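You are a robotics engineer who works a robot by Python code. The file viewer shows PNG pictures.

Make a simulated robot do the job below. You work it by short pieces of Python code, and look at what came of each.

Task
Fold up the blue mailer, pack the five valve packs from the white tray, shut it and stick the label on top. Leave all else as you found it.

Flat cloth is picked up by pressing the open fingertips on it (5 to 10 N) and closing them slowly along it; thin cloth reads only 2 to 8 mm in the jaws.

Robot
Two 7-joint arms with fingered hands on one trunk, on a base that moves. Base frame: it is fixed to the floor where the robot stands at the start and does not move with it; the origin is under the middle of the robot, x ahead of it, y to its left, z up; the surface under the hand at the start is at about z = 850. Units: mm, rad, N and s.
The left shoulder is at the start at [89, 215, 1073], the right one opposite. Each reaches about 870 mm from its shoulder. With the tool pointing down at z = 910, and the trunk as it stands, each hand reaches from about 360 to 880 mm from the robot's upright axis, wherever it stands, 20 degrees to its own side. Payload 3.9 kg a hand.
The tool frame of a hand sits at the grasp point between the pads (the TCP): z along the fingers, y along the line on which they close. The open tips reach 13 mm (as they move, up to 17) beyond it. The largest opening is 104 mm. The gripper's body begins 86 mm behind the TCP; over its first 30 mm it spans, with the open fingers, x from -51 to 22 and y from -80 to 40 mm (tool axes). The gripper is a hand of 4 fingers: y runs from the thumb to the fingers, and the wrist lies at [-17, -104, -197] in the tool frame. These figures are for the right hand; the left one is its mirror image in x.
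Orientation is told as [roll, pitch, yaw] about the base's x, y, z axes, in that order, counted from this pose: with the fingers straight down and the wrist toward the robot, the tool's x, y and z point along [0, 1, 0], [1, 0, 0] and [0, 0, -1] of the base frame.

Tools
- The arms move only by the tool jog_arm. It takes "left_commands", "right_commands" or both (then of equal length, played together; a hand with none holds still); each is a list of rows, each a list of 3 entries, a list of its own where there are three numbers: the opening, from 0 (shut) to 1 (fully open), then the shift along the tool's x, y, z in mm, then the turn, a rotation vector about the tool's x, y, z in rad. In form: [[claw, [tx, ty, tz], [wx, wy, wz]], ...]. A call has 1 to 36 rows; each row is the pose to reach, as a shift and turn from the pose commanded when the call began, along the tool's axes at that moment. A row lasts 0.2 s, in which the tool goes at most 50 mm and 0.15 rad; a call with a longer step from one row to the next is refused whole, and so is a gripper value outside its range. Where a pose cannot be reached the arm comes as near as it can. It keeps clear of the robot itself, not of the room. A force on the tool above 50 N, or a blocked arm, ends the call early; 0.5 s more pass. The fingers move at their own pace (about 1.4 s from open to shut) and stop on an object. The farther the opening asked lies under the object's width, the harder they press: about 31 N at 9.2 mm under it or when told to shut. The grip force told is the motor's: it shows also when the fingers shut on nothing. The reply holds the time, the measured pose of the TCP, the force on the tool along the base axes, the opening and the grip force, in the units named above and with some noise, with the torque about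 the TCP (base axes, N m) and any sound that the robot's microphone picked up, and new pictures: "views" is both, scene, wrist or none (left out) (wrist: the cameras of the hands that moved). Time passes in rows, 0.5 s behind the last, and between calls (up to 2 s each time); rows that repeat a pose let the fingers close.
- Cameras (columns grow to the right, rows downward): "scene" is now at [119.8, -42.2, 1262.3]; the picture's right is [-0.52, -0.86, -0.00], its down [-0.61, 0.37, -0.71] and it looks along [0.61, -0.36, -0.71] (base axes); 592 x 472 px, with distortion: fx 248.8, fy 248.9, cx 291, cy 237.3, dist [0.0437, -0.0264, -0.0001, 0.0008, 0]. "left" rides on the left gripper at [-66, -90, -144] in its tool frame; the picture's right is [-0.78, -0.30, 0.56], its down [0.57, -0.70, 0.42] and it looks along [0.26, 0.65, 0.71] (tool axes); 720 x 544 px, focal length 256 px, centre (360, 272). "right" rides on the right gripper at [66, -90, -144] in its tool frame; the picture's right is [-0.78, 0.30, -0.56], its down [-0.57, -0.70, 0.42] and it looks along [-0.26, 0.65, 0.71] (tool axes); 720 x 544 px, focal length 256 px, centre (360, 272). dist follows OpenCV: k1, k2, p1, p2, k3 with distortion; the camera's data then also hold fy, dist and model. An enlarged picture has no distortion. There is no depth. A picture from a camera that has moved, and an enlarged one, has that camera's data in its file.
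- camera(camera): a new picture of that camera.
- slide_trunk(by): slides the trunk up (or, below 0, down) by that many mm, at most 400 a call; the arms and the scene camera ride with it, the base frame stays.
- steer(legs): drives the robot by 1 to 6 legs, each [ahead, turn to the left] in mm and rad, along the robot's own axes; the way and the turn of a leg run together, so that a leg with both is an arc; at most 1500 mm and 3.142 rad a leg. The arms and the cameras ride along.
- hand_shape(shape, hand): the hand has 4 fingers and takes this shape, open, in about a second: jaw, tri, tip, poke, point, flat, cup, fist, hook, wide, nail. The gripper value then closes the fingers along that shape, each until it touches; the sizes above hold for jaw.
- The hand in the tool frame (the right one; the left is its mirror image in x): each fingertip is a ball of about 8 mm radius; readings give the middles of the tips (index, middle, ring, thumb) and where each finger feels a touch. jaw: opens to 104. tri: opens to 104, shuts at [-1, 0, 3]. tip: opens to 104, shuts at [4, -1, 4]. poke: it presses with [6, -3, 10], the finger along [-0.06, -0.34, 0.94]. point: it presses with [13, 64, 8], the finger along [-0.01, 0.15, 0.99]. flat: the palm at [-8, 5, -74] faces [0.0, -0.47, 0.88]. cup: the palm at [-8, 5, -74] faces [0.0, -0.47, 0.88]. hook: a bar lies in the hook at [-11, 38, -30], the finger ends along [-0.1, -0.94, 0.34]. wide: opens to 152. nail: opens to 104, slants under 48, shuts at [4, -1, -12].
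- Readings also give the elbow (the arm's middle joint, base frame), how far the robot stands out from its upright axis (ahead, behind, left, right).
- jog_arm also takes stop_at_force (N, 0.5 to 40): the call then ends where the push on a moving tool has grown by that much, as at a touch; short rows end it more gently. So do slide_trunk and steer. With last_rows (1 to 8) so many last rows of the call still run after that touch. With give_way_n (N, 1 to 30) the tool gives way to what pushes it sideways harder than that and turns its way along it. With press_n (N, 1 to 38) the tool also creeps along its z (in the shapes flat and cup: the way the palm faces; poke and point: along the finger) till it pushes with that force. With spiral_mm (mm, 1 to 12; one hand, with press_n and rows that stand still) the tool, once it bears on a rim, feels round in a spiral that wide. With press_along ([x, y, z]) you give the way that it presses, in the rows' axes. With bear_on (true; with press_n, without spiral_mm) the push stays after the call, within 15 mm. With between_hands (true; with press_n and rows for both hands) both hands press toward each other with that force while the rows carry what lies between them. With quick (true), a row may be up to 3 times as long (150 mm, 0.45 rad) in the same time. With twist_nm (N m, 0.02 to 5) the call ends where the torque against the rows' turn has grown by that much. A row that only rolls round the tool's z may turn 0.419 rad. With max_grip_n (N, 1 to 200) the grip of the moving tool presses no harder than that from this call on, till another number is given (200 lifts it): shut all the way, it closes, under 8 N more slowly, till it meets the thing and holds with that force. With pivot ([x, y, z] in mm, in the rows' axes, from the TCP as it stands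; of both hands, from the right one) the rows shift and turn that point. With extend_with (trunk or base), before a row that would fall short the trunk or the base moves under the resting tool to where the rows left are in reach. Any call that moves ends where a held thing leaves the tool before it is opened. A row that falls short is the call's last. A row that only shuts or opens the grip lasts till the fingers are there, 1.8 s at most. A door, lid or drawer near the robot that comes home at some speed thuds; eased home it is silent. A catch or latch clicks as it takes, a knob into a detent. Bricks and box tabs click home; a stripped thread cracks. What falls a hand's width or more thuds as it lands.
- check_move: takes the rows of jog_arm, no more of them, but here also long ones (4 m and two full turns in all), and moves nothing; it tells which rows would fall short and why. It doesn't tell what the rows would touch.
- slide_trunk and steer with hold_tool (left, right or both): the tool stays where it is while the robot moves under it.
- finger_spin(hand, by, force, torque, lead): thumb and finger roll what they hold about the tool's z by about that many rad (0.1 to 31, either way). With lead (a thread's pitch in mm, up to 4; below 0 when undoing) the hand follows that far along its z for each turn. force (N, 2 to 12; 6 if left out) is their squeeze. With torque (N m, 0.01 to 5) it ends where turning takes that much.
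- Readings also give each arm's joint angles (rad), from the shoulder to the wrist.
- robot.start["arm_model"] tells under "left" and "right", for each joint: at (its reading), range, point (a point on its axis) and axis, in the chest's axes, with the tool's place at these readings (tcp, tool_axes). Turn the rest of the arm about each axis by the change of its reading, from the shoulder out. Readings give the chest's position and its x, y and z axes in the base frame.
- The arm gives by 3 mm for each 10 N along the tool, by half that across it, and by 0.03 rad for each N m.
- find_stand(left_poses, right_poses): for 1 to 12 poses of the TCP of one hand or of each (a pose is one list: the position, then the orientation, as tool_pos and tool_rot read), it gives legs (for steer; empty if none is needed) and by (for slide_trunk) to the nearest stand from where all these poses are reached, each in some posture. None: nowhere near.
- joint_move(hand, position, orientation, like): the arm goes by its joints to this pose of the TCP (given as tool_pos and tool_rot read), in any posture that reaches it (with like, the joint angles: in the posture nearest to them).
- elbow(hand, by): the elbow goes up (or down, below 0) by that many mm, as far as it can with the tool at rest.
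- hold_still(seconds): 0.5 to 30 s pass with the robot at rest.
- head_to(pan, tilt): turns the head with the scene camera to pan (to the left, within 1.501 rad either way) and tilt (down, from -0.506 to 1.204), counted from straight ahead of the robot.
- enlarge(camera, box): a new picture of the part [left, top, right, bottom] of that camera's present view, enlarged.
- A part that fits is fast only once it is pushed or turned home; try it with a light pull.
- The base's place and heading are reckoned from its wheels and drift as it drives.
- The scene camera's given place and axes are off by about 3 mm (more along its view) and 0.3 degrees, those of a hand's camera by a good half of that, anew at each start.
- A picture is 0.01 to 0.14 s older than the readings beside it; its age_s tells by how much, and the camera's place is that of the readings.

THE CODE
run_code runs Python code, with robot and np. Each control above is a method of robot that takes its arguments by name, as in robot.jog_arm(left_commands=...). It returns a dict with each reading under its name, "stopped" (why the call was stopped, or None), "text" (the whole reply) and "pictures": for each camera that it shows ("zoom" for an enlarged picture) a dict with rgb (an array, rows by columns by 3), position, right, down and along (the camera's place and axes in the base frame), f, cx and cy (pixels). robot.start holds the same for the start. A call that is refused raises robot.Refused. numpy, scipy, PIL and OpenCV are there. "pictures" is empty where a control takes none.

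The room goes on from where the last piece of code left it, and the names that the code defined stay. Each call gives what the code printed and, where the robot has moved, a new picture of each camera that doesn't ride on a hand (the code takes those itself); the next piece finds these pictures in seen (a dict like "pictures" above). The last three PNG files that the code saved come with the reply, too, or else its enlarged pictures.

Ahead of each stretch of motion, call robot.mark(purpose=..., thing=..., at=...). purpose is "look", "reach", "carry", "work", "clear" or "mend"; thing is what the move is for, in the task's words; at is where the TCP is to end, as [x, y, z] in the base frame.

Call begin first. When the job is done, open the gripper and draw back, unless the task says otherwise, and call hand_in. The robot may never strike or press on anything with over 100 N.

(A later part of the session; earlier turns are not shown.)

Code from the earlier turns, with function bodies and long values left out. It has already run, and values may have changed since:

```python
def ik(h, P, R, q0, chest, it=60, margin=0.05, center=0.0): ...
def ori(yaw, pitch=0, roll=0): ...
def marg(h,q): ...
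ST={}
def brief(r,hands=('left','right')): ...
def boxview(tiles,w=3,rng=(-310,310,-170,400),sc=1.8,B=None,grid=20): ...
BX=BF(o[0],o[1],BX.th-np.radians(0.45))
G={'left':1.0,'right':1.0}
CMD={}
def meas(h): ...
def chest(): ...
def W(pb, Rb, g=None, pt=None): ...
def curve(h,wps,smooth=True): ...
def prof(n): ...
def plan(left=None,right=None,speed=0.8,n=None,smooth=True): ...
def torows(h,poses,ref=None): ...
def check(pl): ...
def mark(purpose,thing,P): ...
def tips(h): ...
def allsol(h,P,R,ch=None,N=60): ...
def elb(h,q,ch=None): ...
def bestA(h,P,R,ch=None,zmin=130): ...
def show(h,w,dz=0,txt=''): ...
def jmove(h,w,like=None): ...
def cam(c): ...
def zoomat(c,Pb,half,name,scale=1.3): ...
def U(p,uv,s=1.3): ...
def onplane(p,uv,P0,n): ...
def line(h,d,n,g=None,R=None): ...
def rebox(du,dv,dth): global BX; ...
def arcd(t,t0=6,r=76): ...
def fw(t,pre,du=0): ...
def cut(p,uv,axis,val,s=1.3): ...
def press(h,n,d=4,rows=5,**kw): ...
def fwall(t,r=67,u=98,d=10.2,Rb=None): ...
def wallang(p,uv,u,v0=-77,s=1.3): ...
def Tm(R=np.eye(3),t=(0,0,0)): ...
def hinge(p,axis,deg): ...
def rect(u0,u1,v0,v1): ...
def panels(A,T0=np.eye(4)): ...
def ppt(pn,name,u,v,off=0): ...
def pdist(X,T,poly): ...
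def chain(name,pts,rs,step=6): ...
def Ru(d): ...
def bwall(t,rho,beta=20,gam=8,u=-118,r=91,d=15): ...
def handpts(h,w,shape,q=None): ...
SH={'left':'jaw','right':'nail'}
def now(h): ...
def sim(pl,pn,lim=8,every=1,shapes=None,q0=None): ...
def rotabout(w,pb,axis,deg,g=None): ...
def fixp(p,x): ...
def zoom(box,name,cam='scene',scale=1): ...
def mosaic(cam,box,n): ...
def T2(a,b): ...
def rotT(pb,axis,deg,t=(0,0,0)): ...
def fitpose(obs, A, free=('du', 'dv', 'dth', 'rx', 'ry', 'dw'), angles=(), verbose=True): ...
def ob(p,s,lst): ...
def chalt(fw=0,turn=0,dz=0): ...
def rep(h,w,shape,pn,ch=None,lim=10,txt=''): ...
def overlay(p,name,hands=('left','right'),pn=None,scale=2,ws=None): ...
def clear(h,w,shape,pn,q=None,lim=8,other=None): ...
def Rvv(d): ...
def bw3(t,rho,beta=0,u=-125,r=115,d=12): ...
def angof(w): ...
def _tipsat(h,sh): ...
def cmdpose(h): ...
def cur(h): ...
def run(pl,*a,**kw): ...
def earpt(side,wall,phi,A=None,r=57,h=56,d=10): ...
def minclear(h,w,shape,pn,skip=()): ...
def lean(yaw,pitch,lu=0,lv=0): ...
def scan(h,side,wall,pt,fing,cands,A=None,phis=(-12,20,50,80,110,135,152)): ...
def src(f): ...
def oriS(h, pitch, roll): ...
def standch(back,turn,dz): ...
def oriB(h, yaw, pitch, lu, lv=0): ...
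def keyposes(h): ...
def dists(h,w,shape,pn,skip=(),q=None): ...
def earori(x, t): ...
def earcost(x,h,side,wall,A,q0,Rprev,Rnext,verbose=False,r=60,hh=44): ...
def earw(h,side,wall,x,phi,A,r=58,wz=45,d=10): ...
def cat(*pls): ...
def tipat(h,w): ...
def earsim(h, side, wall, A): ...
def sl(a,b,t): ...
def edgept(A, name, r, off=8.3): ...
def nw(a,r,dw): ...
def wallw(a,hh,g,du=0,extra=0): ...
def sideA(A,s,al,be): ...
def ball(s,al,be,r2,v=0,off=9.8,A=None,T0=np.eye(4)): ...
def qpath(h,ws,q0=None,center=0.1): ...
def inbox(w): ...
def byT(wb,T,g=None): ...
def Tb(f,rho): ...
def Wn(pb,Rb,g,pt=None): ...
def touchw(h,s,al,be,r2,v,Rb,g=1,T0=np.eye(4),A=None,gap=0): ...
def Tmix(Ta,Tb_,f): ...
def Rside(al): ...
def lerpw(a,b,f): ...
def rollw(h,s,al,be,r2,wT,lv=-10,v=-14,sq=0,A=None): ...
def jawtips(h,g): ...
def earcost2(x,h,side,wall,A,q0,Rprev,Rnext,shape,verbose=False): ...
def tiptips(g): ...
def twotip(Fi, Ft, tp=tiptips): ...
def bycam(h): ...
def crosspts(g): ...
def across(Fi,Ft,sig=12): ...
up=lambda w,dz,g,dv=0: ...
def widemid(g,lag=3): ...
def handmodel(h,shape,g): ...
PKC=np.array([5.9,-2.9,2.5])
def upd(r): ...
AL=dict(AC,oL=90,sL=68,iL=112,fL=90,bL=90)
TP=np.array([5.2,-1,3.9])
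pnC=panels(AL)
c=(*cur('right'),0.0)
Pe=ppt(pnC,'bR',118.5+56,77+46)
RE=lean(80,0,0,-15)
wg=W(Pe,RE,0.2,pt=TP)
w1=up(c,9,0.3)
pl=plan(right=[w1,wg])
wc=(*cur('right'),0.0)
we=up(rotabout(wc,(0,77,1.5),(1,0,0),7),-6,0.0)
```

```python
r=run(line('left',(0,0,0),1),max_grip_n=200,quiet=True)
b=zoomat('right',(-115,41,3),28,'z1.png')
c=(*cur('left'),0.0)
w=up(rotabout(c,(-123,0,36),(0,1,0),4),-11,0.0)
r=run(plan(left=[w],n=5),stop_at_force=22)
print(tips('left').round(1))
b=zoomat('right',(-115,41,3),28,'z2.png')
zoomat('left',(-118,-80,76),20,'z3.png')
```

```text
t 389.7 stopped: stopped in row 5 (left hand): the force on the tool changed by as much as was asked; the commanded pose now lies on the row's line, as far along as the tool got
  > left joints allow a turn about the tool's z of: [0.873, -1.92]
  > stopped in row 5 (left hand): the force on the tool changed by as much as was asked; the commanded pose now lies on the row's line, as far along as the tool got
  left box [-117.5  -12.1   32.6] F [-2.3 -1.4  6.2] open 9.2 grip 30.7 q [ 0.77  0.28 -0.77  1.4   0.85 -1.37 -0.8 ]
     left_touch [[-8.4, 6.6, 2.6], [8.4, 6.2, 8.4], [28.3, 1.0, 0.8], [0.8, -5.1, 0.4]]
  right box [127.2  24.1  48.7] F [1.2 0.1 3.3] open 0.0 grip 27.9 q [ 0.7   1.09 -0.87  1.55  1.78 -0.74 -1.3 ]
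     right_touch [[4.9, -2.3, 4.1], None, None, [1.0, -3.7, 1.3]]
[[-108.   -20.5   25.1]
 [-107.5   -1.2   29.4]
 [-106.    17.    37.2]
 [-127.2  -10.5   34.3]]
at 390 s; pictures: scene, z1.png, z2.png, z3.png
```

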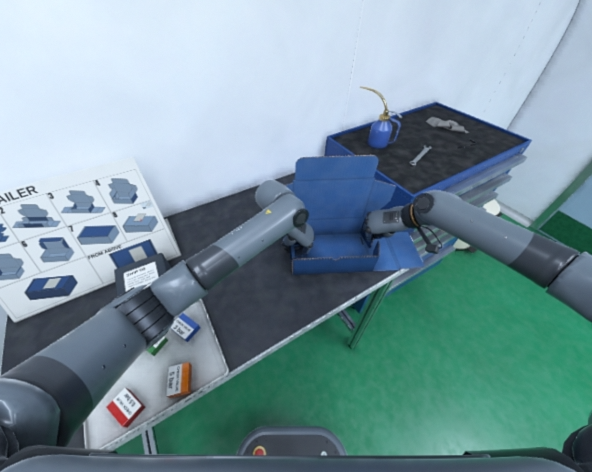

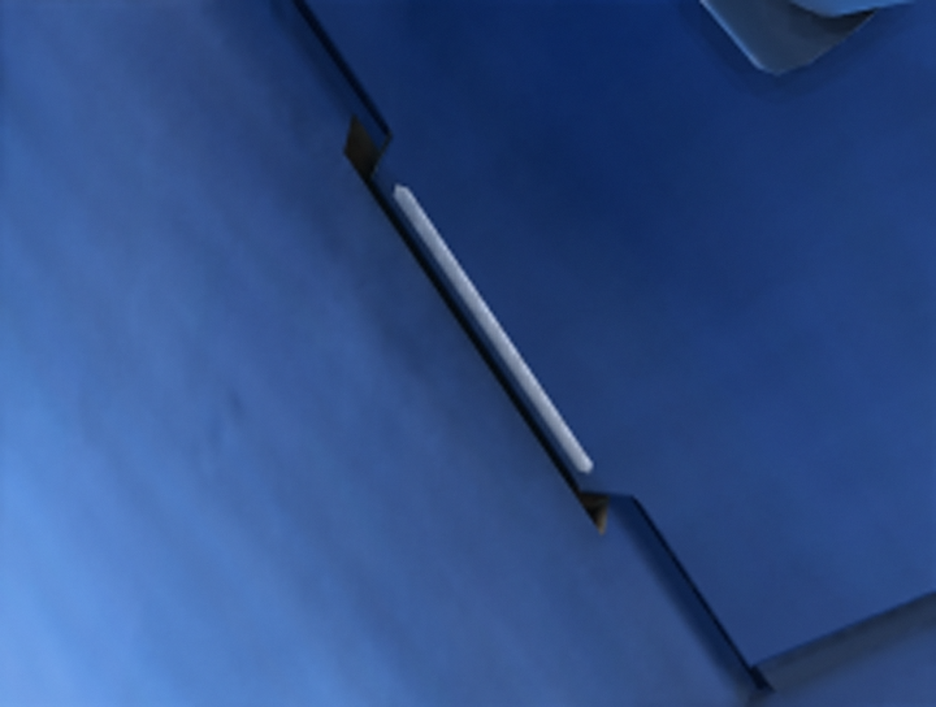

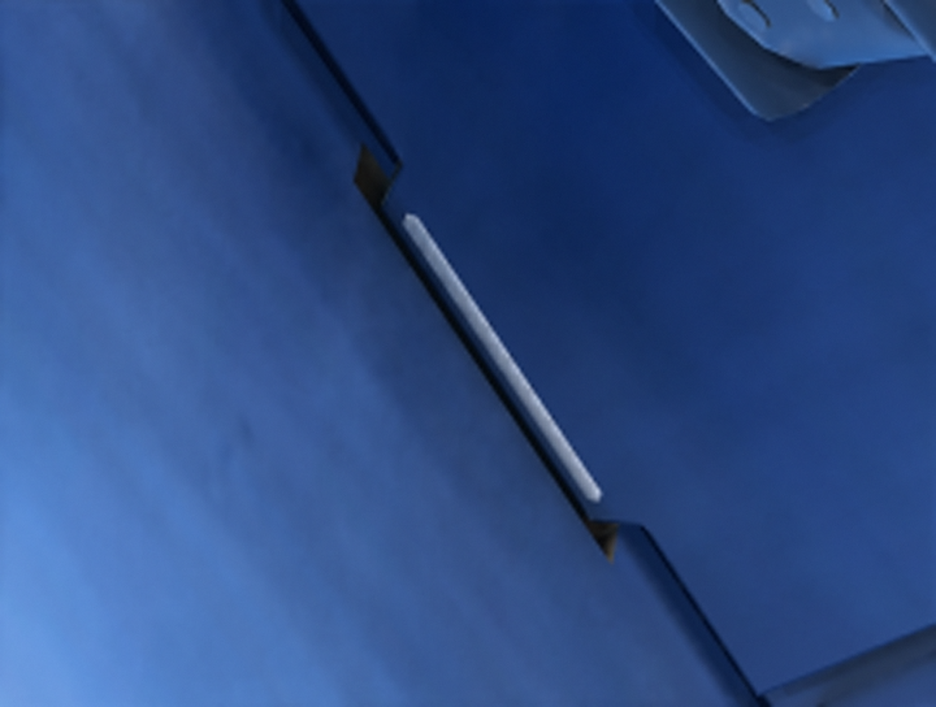

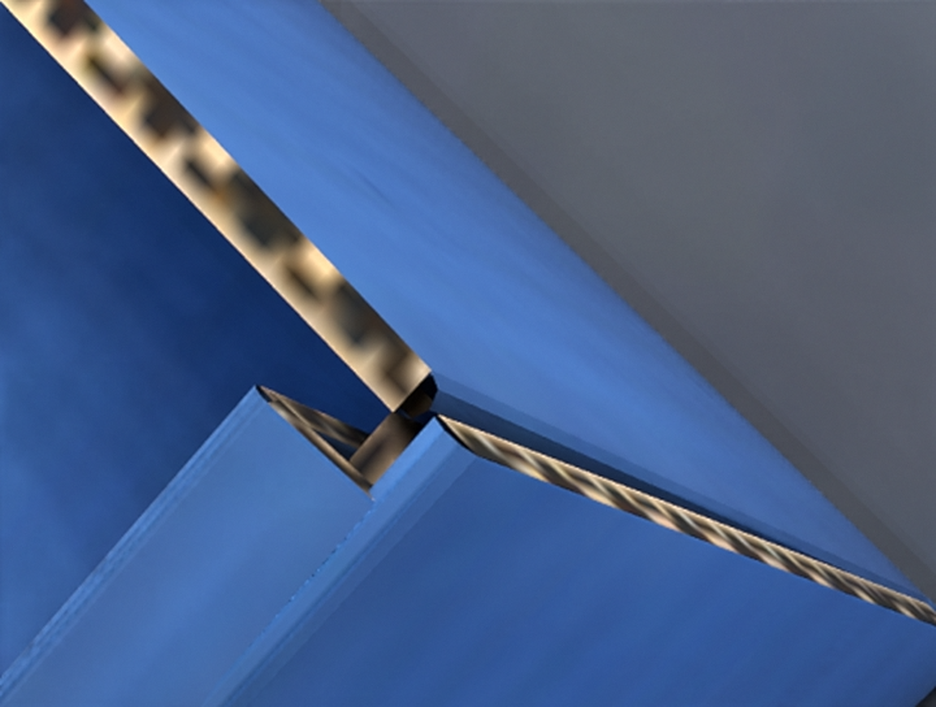

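```python
p=zoom([235,150,435,300],'z2.png',scale=2)
pl_=zoomat('left',(-118,-70,60),60,'z1.png')
```

```text
at 390 s; pictures: z2.png, z1.png
```

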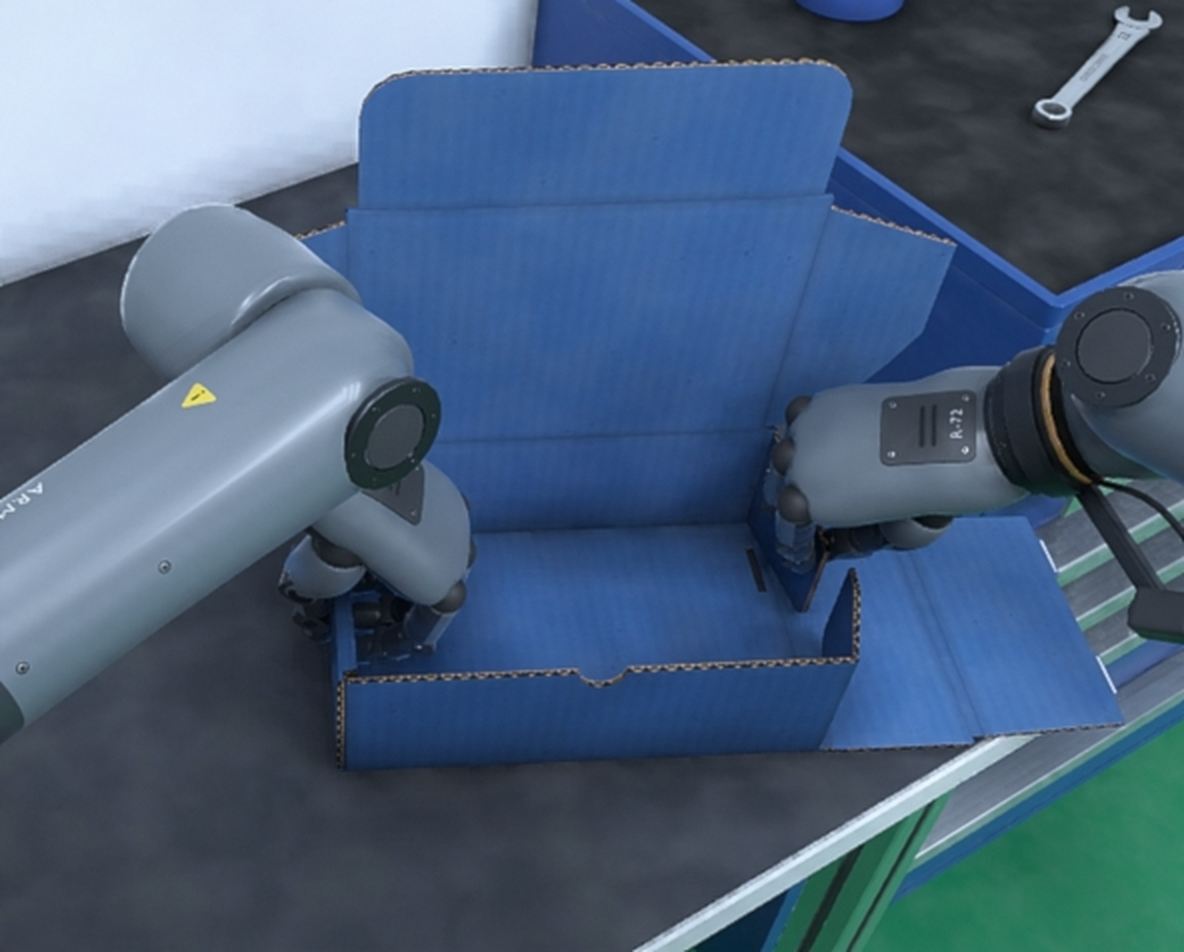

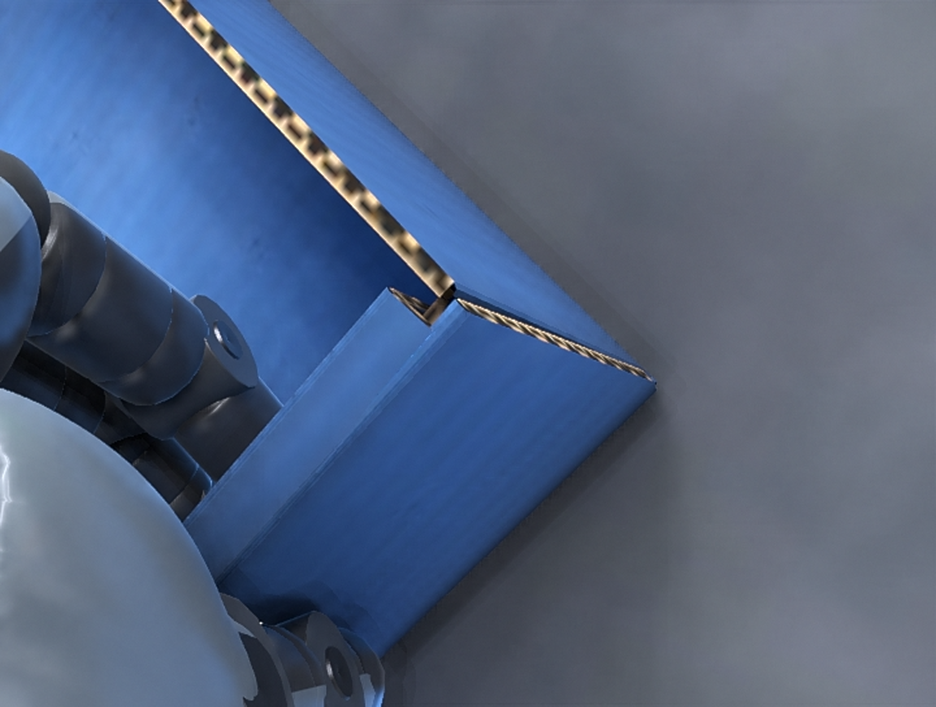

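```python
obs=ob(p,2,[((1123,723),'iR',(278,-71.5),0),((1028,518),'iR',(278,71.5),0),((973,743),'oR',(197.5,-78.5),0),
 ((856,660),'front',(118.5,-153),0),((578,671),'front',(-10.5,-153),0),((628,669),'front',(10.5,-153),0),((346,680),'front',(-118.5,-153),0),((341,769),'oL',(-121.5,-78.5),0),((750,523),'base',(117,75.5),1.5),((833,195),'lid',(110.5,304),0),((347,210),'lid',(-110.5,304),0),
 ((853,570),'fR',(191,-135),0)])
res,pn=fitpose(obs,AL,free=('du','dv','dth'),angles=('front','back','fR','oR'))
rebox(res['du'],res['dv'],res['dth'])
for k in ('front','back','fR','oR'): AL[k]=float(res[k])
pnC=panels(AL)
for uv,w_ in (((389,289),80.5),((430,327),78.5),((457,298),77.5),((185,522),80.5),((220,585),77.5),((656,383),0.5)): print(uv,cut(pl_,uv,2,w_))
c=(*cur('right'),0.0);cb=inbox(c)
RK=ori(-10,42)
wa=up(c,4,0.22)
w1=(c[0]-c[1][:,2]*48,c[1],0.22)
w2=W((10,-80,125),sl(cb[1],RK,0.6),0.0)
w3=W((-114,-94,100),RK,0.0,pt=PKC)
pl=plan(right=[wa,w1,w2,w3]);sim(pl,pnC,lim=6);check(pl)
wk=W((-114,-66,90),ori(-10,40),1.0,pt=PKC)
q,ep,er=ik('right',wk[0],wk[1],[0.14,0.23,-0.96,1.72,-1.08,-1.19,1.45],chest(),center=0.1)
oth=handpts('left',(*meas('left'),0),'jaw',np.array(ST['left_joint angles']))
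print(clear('right',(wk[0],wk[1],0),'jaw',{},q,25,oth))
```

```text
{'du': 0.62, 'dv': 4.12, 'dth': 0.55, 'front': 88.33, 'back': 91.6, 'fR': 72.44, 'oR': 0.89} res [ 1.7  0.9 -0.6 -0.3  0.1  0.4  0.5  0.2  1.  -0.1 -1.2  0.   0.2 -0.3
 -0.7  0.2 -2.7  0.   0.7  0.1  0.8 -0.5  0.2 -1.2]
BX [ 504.81967431 -400.4631036   850.        ] -25.83999999999999
(389, 289) [-115.3  -76.2   80.5]
(430, 327) [-121.3  -76.3   78.5]
(457, 298) [-120.9  -80.5   77.5]
(185, 522) [-115.4  -36.6   80.5]
(220, 585) [-123.5  -33.9   77.5]
(656, 383) [-122.3  -79.7    0.5]
0 r bR/thumb0:-1 bR/index0:3  
1 r bR/thumb0:4  
18 r   [-0.07  0.15 -0.85  1.81 -1.23 -1.01  1.34]
rows [19]
every row is in reach
right fingertips at the last pose, as now bent (base frame): [[476.0, -258.0, 953.0], [429.0, -246.0, 995.0], [414.0, -259.0, 999.0], [464.0, -259.0, 947.0]]
hand/middle1:-8 hand/middle2:-8 hand/ring:-6 hand/index2:-6 hand/index1:-5 hand/middle0:-2 hand/index0:4
at 390 s; pictures: scene
```

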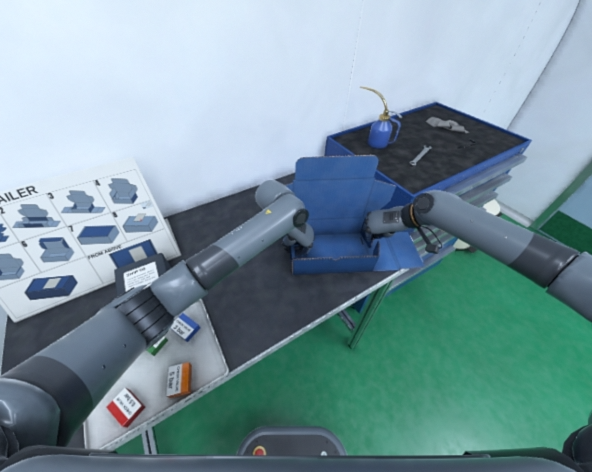

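```python
mark('reach','mailer left side wall top',wk[0])
r=run(pl,quiet=True)
r=upd(robot.hand_shape(shape='poke',hand='right'));CMD['right']=None;G['right']=1.0;SH['right']='jaw'
wk=W((-114,-67,90.5),ori(-10,40),1.0,pt=PKC)
r=run(plan(right=[wk]))
print(tips('right').round(1)[0])
pl_=zoomat('left',(-118,-70,80),45,'z1.png')
pr=zoomat('right',(-118,-74,78),25,'z3.png')
zoom([235,150,435,300],'z2.png',scale=2)
```

```text
t 397.9 stopped: None
  > right joints allow a turn about the tool's z of: [0.349, -1.92]
  left box [-116.9  -13.1   33.8] F [0.1 0.6 5.7] open 8.6 grip 31.2 q [ 0.77  0.28 -0.77  1.4   0.85 -1.37 -0.8 ]
     left_touch [[-7.8, 8.1, 4.5], [8.5, 7.7, 8.0], [29.2, 1.5, 0.6], [1.7, -4.1, 1.6]]
  right box [-106.5  -66.7   94.3] F [-0.7  0.5 -0.1] open 0.0 grip 0.0 q [-0.05  0.06 -0.77  1.73 -1.21 -0.93  1.3 ]
[-114.7  -73.5   89.3]
at 398 s; pictures: scene, z1.png, z3.png, z2.png
```

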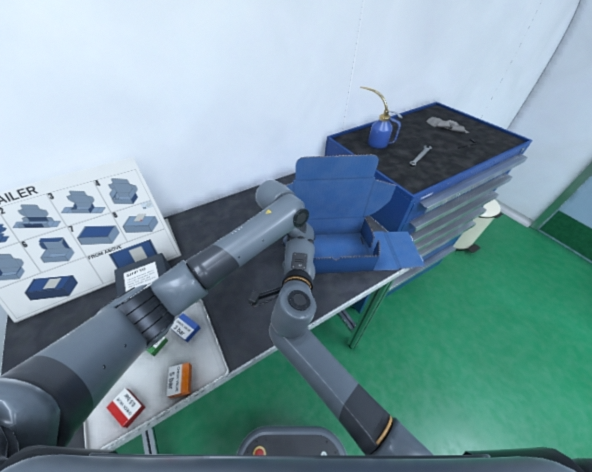

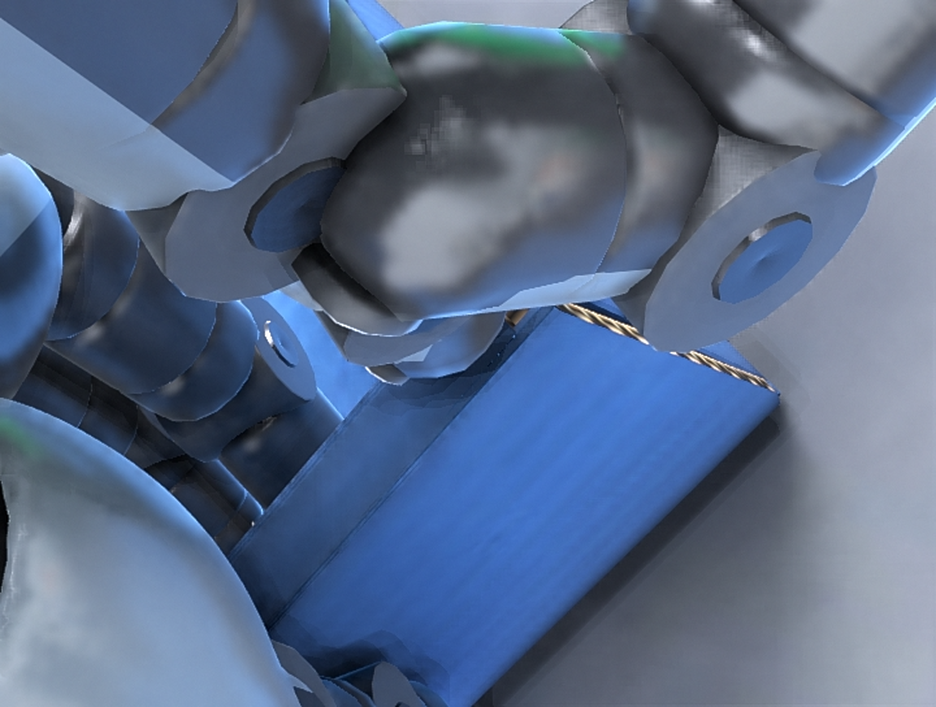

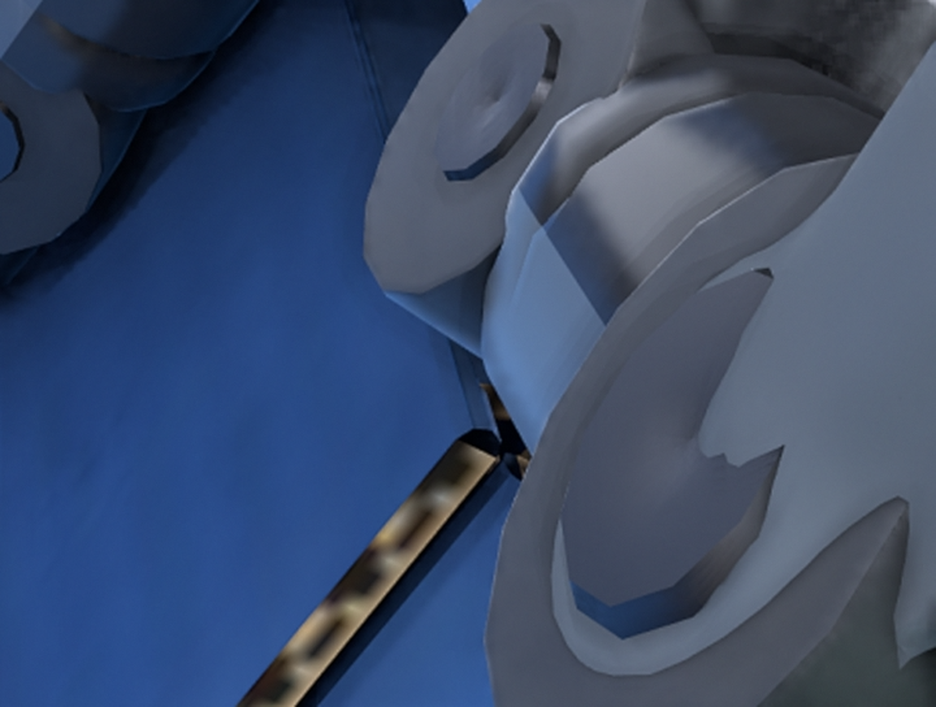

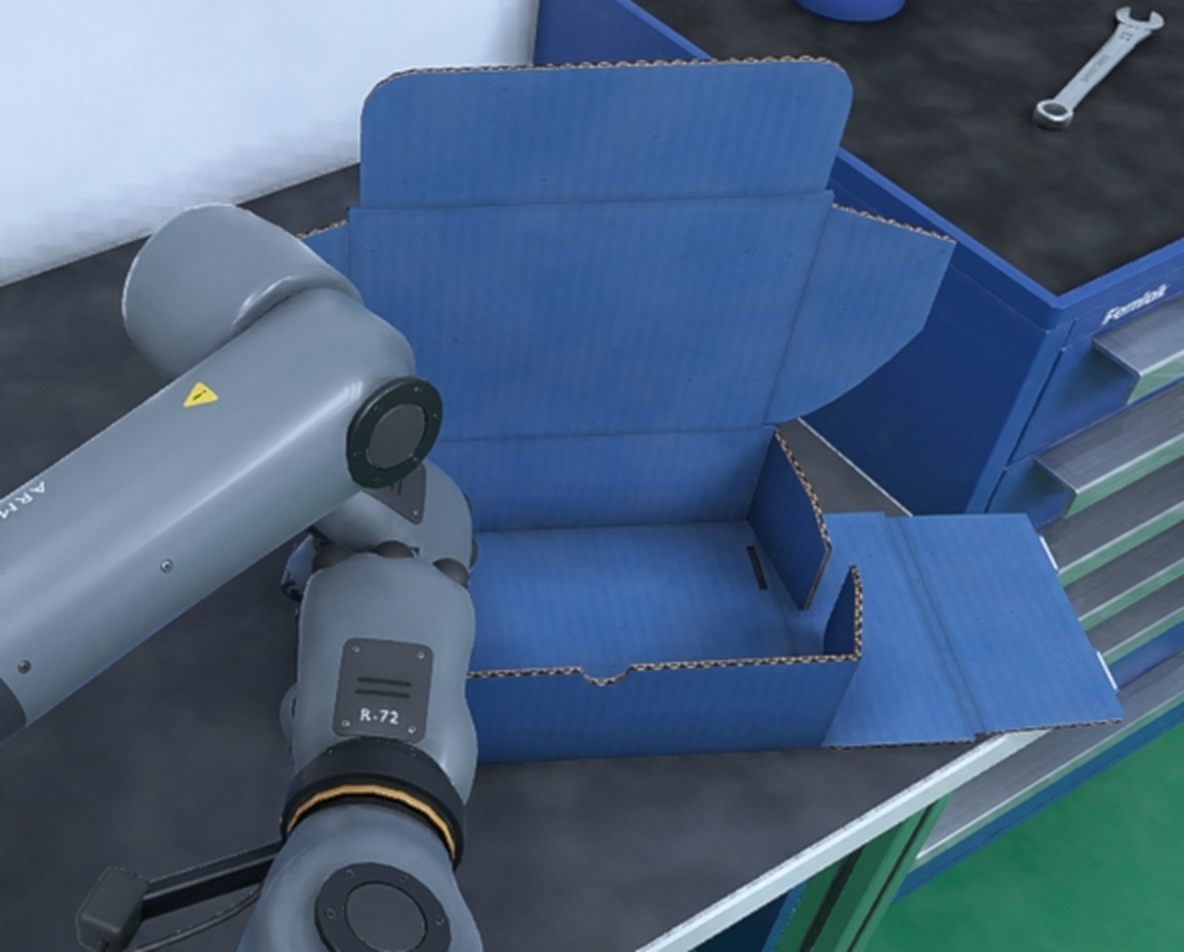

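```python
print(ST['right_fingertips'])
mark('work','mailer left side wall top',cur('right')[0]+BX.M@np.array([0,7,-4]))
r=run(line('right',(-0.3,7,0.5),2),quiet=True);print(tips('right').round(1)[0],ST['right_fingertips'][0],np.round(np.array(ST['right_force'])@BX.M,1))
r=press('right',12,d=4,rows=4,bear_on=True)
r=run(line('left',(0,0,0),1),max_grip_n=9)
r=press('right',30,d=8,rows=6,bear_on=False)
print(tips('right').round(1)[0],ST['right_fingertips'][0])
pl_=zoomat('left',(-118,-70,80),45,'z1.png')
pr=zoomat('right',(-118,-74,78),25,'z3.png')
```

```text
[[6.9, -9.4, -1.4], [-10.9, -4.0, -45.8], [-30.0, -7.4, -54.7], [16.6, -3.0, -35.2]]
[-115.9  -67.2   89.1] [6.9, -9.4, -1.4] [ 0.6 -1.6  0.5]
t 400.1 stopped: None
  > right joints allow a turn about the tool's z of: [0.524, -2.094]
  left box [-117.1  -13.1   33.7] F [0.9 5.9 3.8] open 8.7 grip 31.2 q [ 0.78  0.28 -0.77  1.39  0.85 -1.37 -0.8 ]
     left_mean force [4.4, -2.66, 4.39]
     left_touch [[-8.4, 8.1, 4.3], [8.5, 6.9, 8.0], [29.2, 1.4, 0.8], [1.4, -3.6, 1.0]]
  right box [-108.3  -60.9   91.7] F [ 0.4 -4.5 11.3] open 0.0 grip 0.1 q [ 0.    0.11 -0.8   1.7  -1.19 -0.97  1.36]
     right_mean force [-4.76, 1.34, 9.82]
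     right_still pressing with 12
     right_touch [[4.6, -9.1, 5.7], [-7.8, 37.5, -21.7], None, None]
t 400.8 stopped: None
  > left joints allow a turn about the tool's z of: [0.873, -0.698]
  left box [-117.3  -13.2   34.2] F [0.5 4.3 5. ] open 7.8 grip 11.2 q [ 0.78  0.28 -0.77  1.39  0.85 -1.37 -0.8 ]
     left_mean force [4.39, -2.72, 4.44]
     left_touch [[-8.5, 7.8, 3.4], [10.7, 5.3, 6.2], [29.3, 2.5, 2.5], [1.3, -3.8, 1.4]]
  right box [-108.7  -63.7   88.5] F [ 0.5 -7.   9.6] open 0.0 grip 0.1 q [ 0.    0.11 -0.8   1.7  -1.18 -0.97  1.35]
     right_mean force [-5.76, 2.71, 10.33]
     right_still pressing with 12
     right_touch [[3.9, -8.0, 5.1], [-8.7, 37.8, -22.1], None, None]
t 402.4 stopped: None
  > right joints allow a turn about the tool's z of: [0.524, -2.269]
  > heard: click, click
  left box [-117.6  -14.3   33.9] F [0.7 8.1 2.2] open 8.4 grip 8.8 q [ 0.78  0.27 -0.77  1.38  0.85 -1.38 -0.8 ]
     left_mean force [6.43, -4.82, 2.42]
     left_touch [[-9.3, 9.7, 5.0], [9.8, 6.3, 5.6], [29.2, 1.9, 2.0], [2.1, -3.8, 1.4]]
  right box [-112.5  -64.1   74.1] F [-2.2 -6.3 29.7] open 0.0 grip 0.0 q [ 0.    0.13 -0.81  1.65 -1.26 -0.94  1.47]
     right_mean force [-7.53, 6.62, 21.05]
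     right_touch [[7.6, 17.0, 10.8], None, None, None]
[-116.3  -42.7   81.5] [7.4, 20.0, 8.5]
at 402 s; pictures: scene, z1.png, z3.png
```

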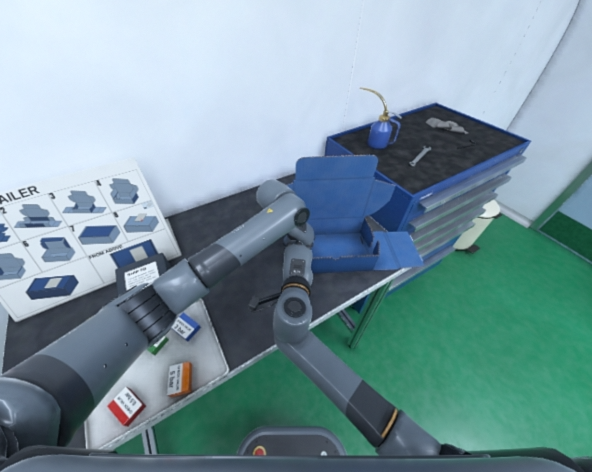

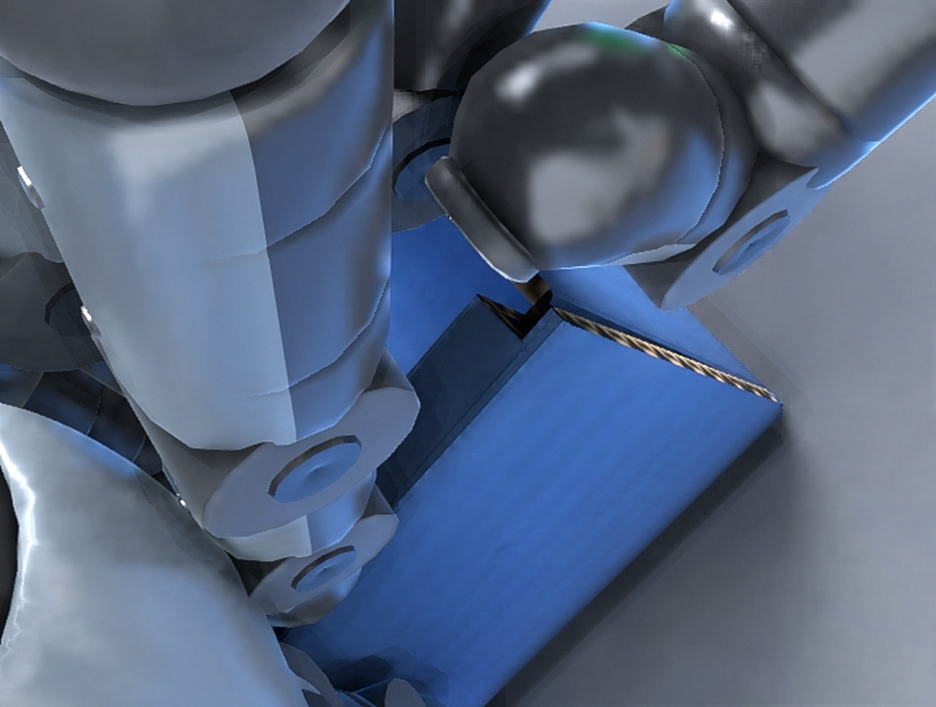

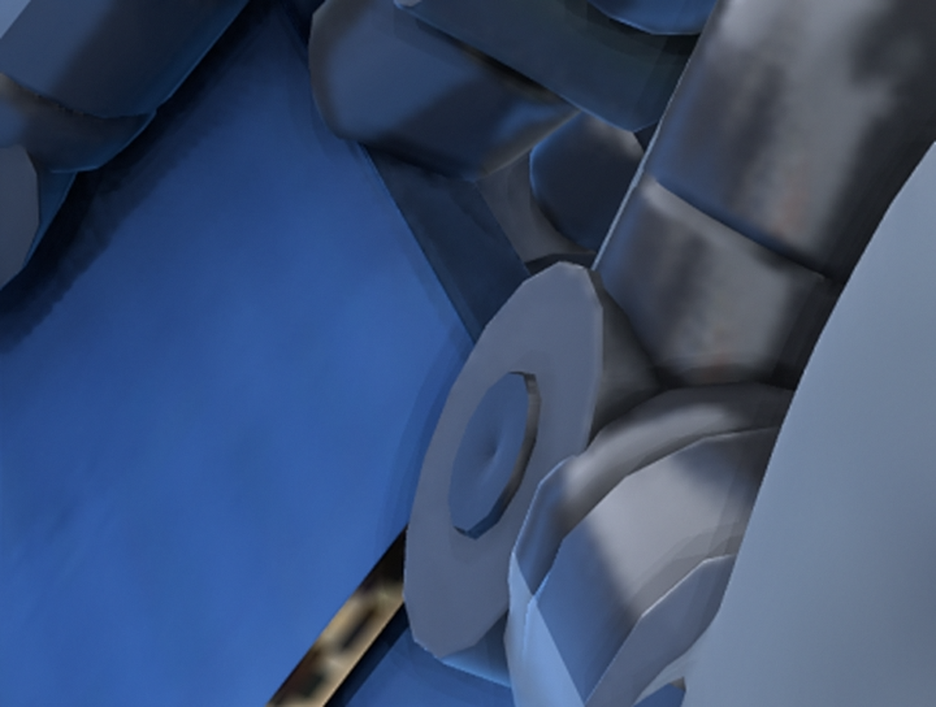

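```python
AL.update(sL=90,iL=90,bR=80.5);pnC=panels(AL)
c=(*cur('right'),1.0);cb=inbox(c);print(cb[0])
RP=ori(90,8)
JM=np.array([-11.5,59.5,3.])
wpre=W((160,0,108),RP,1.0,pt=JM)
wlow=W((158,0,42),RP,1.0,pt=JM)
win=W((83,0,42),RP,1.0,pt=JM)
w0=W((-110,-74,88),cb[1],1.0)
w1=W((-100,-98,108),cb[1],1.0)
w2=W((60,-75,130),sl(cb[1],RP,0.55),1.0)
pl=plan(right=[w0,w1,w2,wpre])
sim({'right':[(a,b,0) for a,b,_ in pl['right']]},pnC,shapes={'right':'jaw'},lim=6);check(pl)
for w in (wpre,wlow,win):
    q,ep,er=ik('right',w[0],w[1],[0.8,1.1,-0.9,1.5,1.8,-0.9,-1.2],chest(),center=0.1)
    print(round(ep,1),q.round(2),clear('right',w,'jaw',pnC,q,10))
```

```text
[-107.35540129  -61.13497629   56.29215923]
0 r sL/index0:-9 iL/index0:-9 front/thumb0:-9 iL/thumb0:-6 fL/index0:-6 fL/thumb0:-5 oL/index0:-4  
1 r front/thumb0:-2 sL/thumb0:1 iL/thumb0:1 fL/thumb0:2 oL/thumb0:3 hand/middle1:4 hand/middle2:4  
19 r   [ 1.12  0.95 -1.59  0.53 -0.43  1.5   1.08]
rows [20]
every row is in reach
right fingertips at the last pose, as now bent (base frame): [[401.0, -571.0, 947.0], [405.0, -606.0, 997.0], [420.0, -619.0, 1005.0], [390.0, -598.0, 993.0]]
0.0 [ 0.95  0.94 -0.76  0.87  2.03 -1.56 -1.61] 
0.1 [ 0.96  0.77 -0.76  0.6   1.95 -1.55 -1.78] 
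0.0 [ 0.87  0.84 -0.8   0.99  1.99 -1.37 -1.54]
at 402 s; pictures: scene
```

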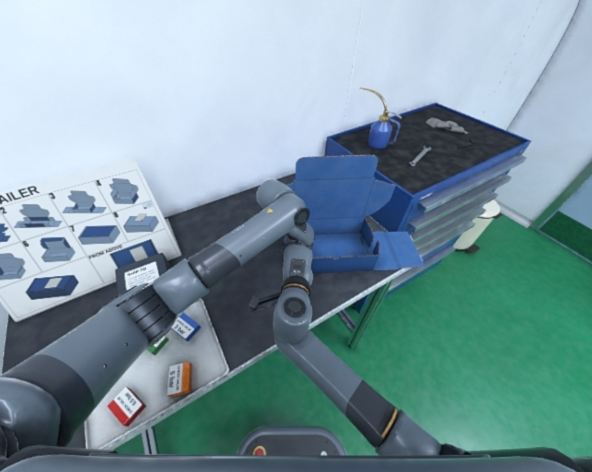

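```python
D=BX.M.T@np.array([0,150.,0]);print(D)
TD=Tm(np.eye(3),D)
cl=(*cur('left'),0.0)
wl=(cl[0]+np.array([0,150,0.5]),cl[1],0.0)
RP=ori(90,8)
wpre=W(np.array((160,0,108))+D,RP,1.0,pt=JM)
w0=W((-110,-74,88),cb[1],1.0)
w1=W((-98,-100,110),cb[1],1.0)
w2=W((-25,-120,135),sl(cb[1],ori(60,5),0.6),1.0)
pr_=plan(right=[w0,w1,w2,wpre]);n=len(pr_['right'])
pl_=plan(left=[wl],n=n-5)
pl={'right':pr_['right'],'left':[cl]*5+pl_['left']}
pnf=lambda i:panels(AL,Tm(np.eye(3),BX.M.T@(pl['left'][i][0]-cl[0])))
sim({'right':[(a,b,0) for a,b,_ in pl['right']],'left':pl['left']},pnf,shapes={'right':'jaw'},lim=3);check(pl)
print([round(float(q[5]),2) for q,_ in qpath('right',pl['right'])])
```

```text
[-135.00220551  -65.37893015    0.        ]
0 r sL/index0:-9 iL/index0:-9 front/thumb0:-8 iL/thumb0:-6 fL/index0:-6 fL/thumb0:-4 oL/index0:-4  
0 l iL/index0:-7 oL/thumb0:-5 iL/middle0:-5 fL/index0:-4 hand/palm:-3 iL/ring:-2 fL/thumb0:-2  
1 r front/thumb0:-1 sL/thumb0:2 iL/thumb0:2 fL/thumb0:3 hand/middle1:3 hand/middle2:3  
1 l iL/index0:-7 oL/thumb0:-5 iL/middle0:-5 fL/index0:-4 iL/ring:-2 fL/thumb0:-2 oL/thumb1:-2  
2 l iL/index0:-7 oL/thumb0:-5 iL/middle0:-5 fL/index0:-4 iL/ring:-2 fL/thumb0:-2 oL/thumb1:-2  
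3 l iL/index0:-7 oL/thumb0:-5 iL/middle0:-5 fL/index0:-4 iL/ring:-2 fL/thumb0:-2 oL/thumb1:-2  
4 l iL/index0:-7 oL/thumb0:-5 iL/middle0:-5 fL/index0:-4 iL/ring:-2 fL/thumb0:-2 oL/thumb1:-2  
5 l iL/index0:-7 oL/thumb0:-5 iL/middle0:-5 fL/index0:-4 iL/ring:-2 fL/thumb0:-2 oL/thumb1:-2  
6 l iL/index0:-7 oL/thumb0:-5 iL/middle0:-5 fL/index0:-4 iL/ring:-2 fL/thumb0:-2 oL/thumb1:-2  
7 l iL/index0:-7 oL/thumb0:-5 iL/middle0:-5 fL/index0:-4 iL/ring:-2 fL/thumb0:-2 oL/thumb1:-2  
8 l iL/index0:-7 oL/thumb0:-5 iL/middle0:-5 fL/index0:-4 iL/ring:-2 fL/thumb0:-2 oL/thumb1:-2  
9 l iL/index0:-7 oL/thumb0:-5 iL/middle0:-5 fL/index0:-4 iL/ring:-2 fL/thumb0:-2 oL/thumb1:-2  
10 l iL/index0:-7 oL/thumb0:-5 iL/middle0:-5 fL/index0:-4 iL/ring:-2 fL/thumb0:-2 oL/thumb1:-2  
11 l iL/index0:-7 oL/thumb0:-5 iL/middle0:-5 fL/index0:-4 iL/ring:-2 fL/thumb0:-2 oL/thumb1:-2  
12 l iL/index0:-7 oL/thumb0:-5 iL/middle0:-5 fL/index0:-4 iL/ring:-2 fL/thumb0:-2 oL/thumb1:-2  
13 l iL/index0:-7 oL/thumb0:-5 iL/middle0:-5 fL/index0:-4 iL/ring:-2 fL/thumb0:-2 oL/thumb1:-2  
14 l iL/index0:-7 oL/thumb0:-5 iL/middle0:-5 fL/index0:-4 iL/ring:-2 fL/thumb0:-2 oL/thumb1:-2  
15 l iL/index0:-7 oL/thumb0:-5 iL/middle0:-5 fL/index0:-4 iL/ring:-2 fL/thumb0:-2 oL/thumb1:-2  
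16 l iL/index0:-7 oL/thumb0:-5 iL/middle0:-5 fL/index0:-4 iL/ring:-2 fL/thumb0:-2 oL/thumb1:-2  
17 l iL/index0:-7 oL/thumb0:-5 iL/middle0:-5 fL/index0:-4 iL/ring:-2 fL/thumb0:-2 oL/thumb1:-2  
18 l iL/index0:-7 oL/thumb0:-5 iL/middle0:-5 fL/index0:-4 iL/ring:-2 fL/thumb0:-2 oL/thumb1:-2  
19 r   [ 0.6   1.01 -0.56  1.64  1.87 -1.32 -1.16]
19 l iL/index0:-7 oL/thumb0:-5 iL/middle0:-5 fL/index0:-4 iL/ring:-2 fL/thumb0:-2 oL/thumb1:-2  [ 0.83  0.97 -1.13  1.91  1.2  -1.06 -0.63]
rows [20, 20]
every row is in reach
left fingertips at the last pose, as now bent (base frame): [[530.0, -144.0, 873.0], [547.0, -153.0, 877.0], [563.0, -161.0, 884.0], [549.0, -129.0, 882.0]]
right fingertips at the last pose, as now bent (base frame): [[401.0, -420.0, 947.0], [405.0, -456.0, 997.0], [420.0, -469.0, 1005.0], [390.0, -448.0, 993.0]]
[-0.99, -1.05, -1.08, -1.03, -1.0, -0.99, -0.98, -0.97, -0.94, -0.88, -0.79, -0.71, -0.65, -0.67, -0.76, -0.9, -1.06, -1.19, -1.27, -1.32]
at 402 s; pictures: scene
```

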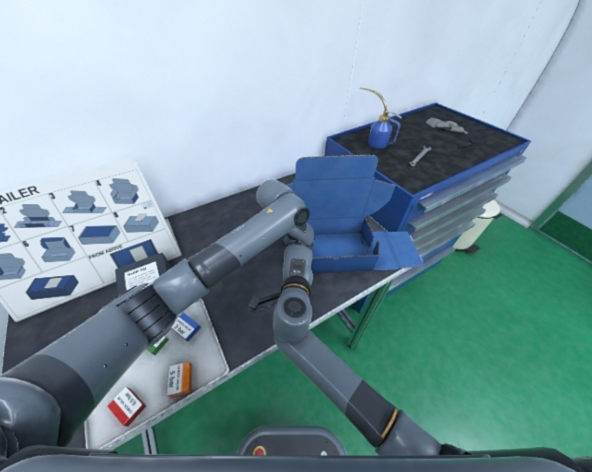

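```python
ql=qpath('left',pl['left'])[-1][0]
d=dists('left',pl['left'][-1],'jaw',{},q=ql);print({k:(round(v[0]),str(v[1])) for k,v in d.items()})
assert min(v[0] for v in d.values())>25
mark('carry','mailer',wl[0])
r=run(pl,max_grip_n=200)
r=upd(robot.hand_shape(shape='jaw',hand='right'));CMD['right']=None;G['right']=1.0;SH['right']='jaw'
rebox(D[0],D[1],0)
p=zoom([175,150,395,315],'z2.png',scale=2)
overlay(p,'z1.png',hands=(),pn=pnC,scale=2)
b=zoomat('right',(-115,0,3),70,'z3.png')
```

```text
{'cabinet': (470, 'ring2'), 'disp': (140, 'cam0'), 'tray': (100, 'thumb1'), 'handles': (500, 'ring2'), 'WALL': (320, 'fore0'), 'sheet': (186, 'thumb0')}
t 407.1 stopped: None
  > left joints allow a turn about the tool's z of: [2.967, -2.443]
  > right joints allow a turn about the tool's z of: [3.491, -2.269]
  right box [ 83.3 -75.3 102.7] F [0.2 0.2 0.1] open 0.0 grip 0.1 q [ 0.65  1.08 -0.65  1.64  1.95 -1.25 -1.18]
  left box [-250.7  -79.    32.4] F [1.6 1.8 6.2] open 7.1 grip 31.0 q [ 0.44  0.62 -0.62  1.88  0.9  -1.45 -0.84]
     left_touch [[-9.1, 8.8, 3.5], [8.2, 7.0, 8.2], [29.7, 0.8, 1.3], [0.7, -3.7, 1.0]]
BX [ 504.81967431 -250.4631036   850.        ] -25.83999999999999
at 410 s; pictures: scene, z2.png, z1.png, z3.png
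```

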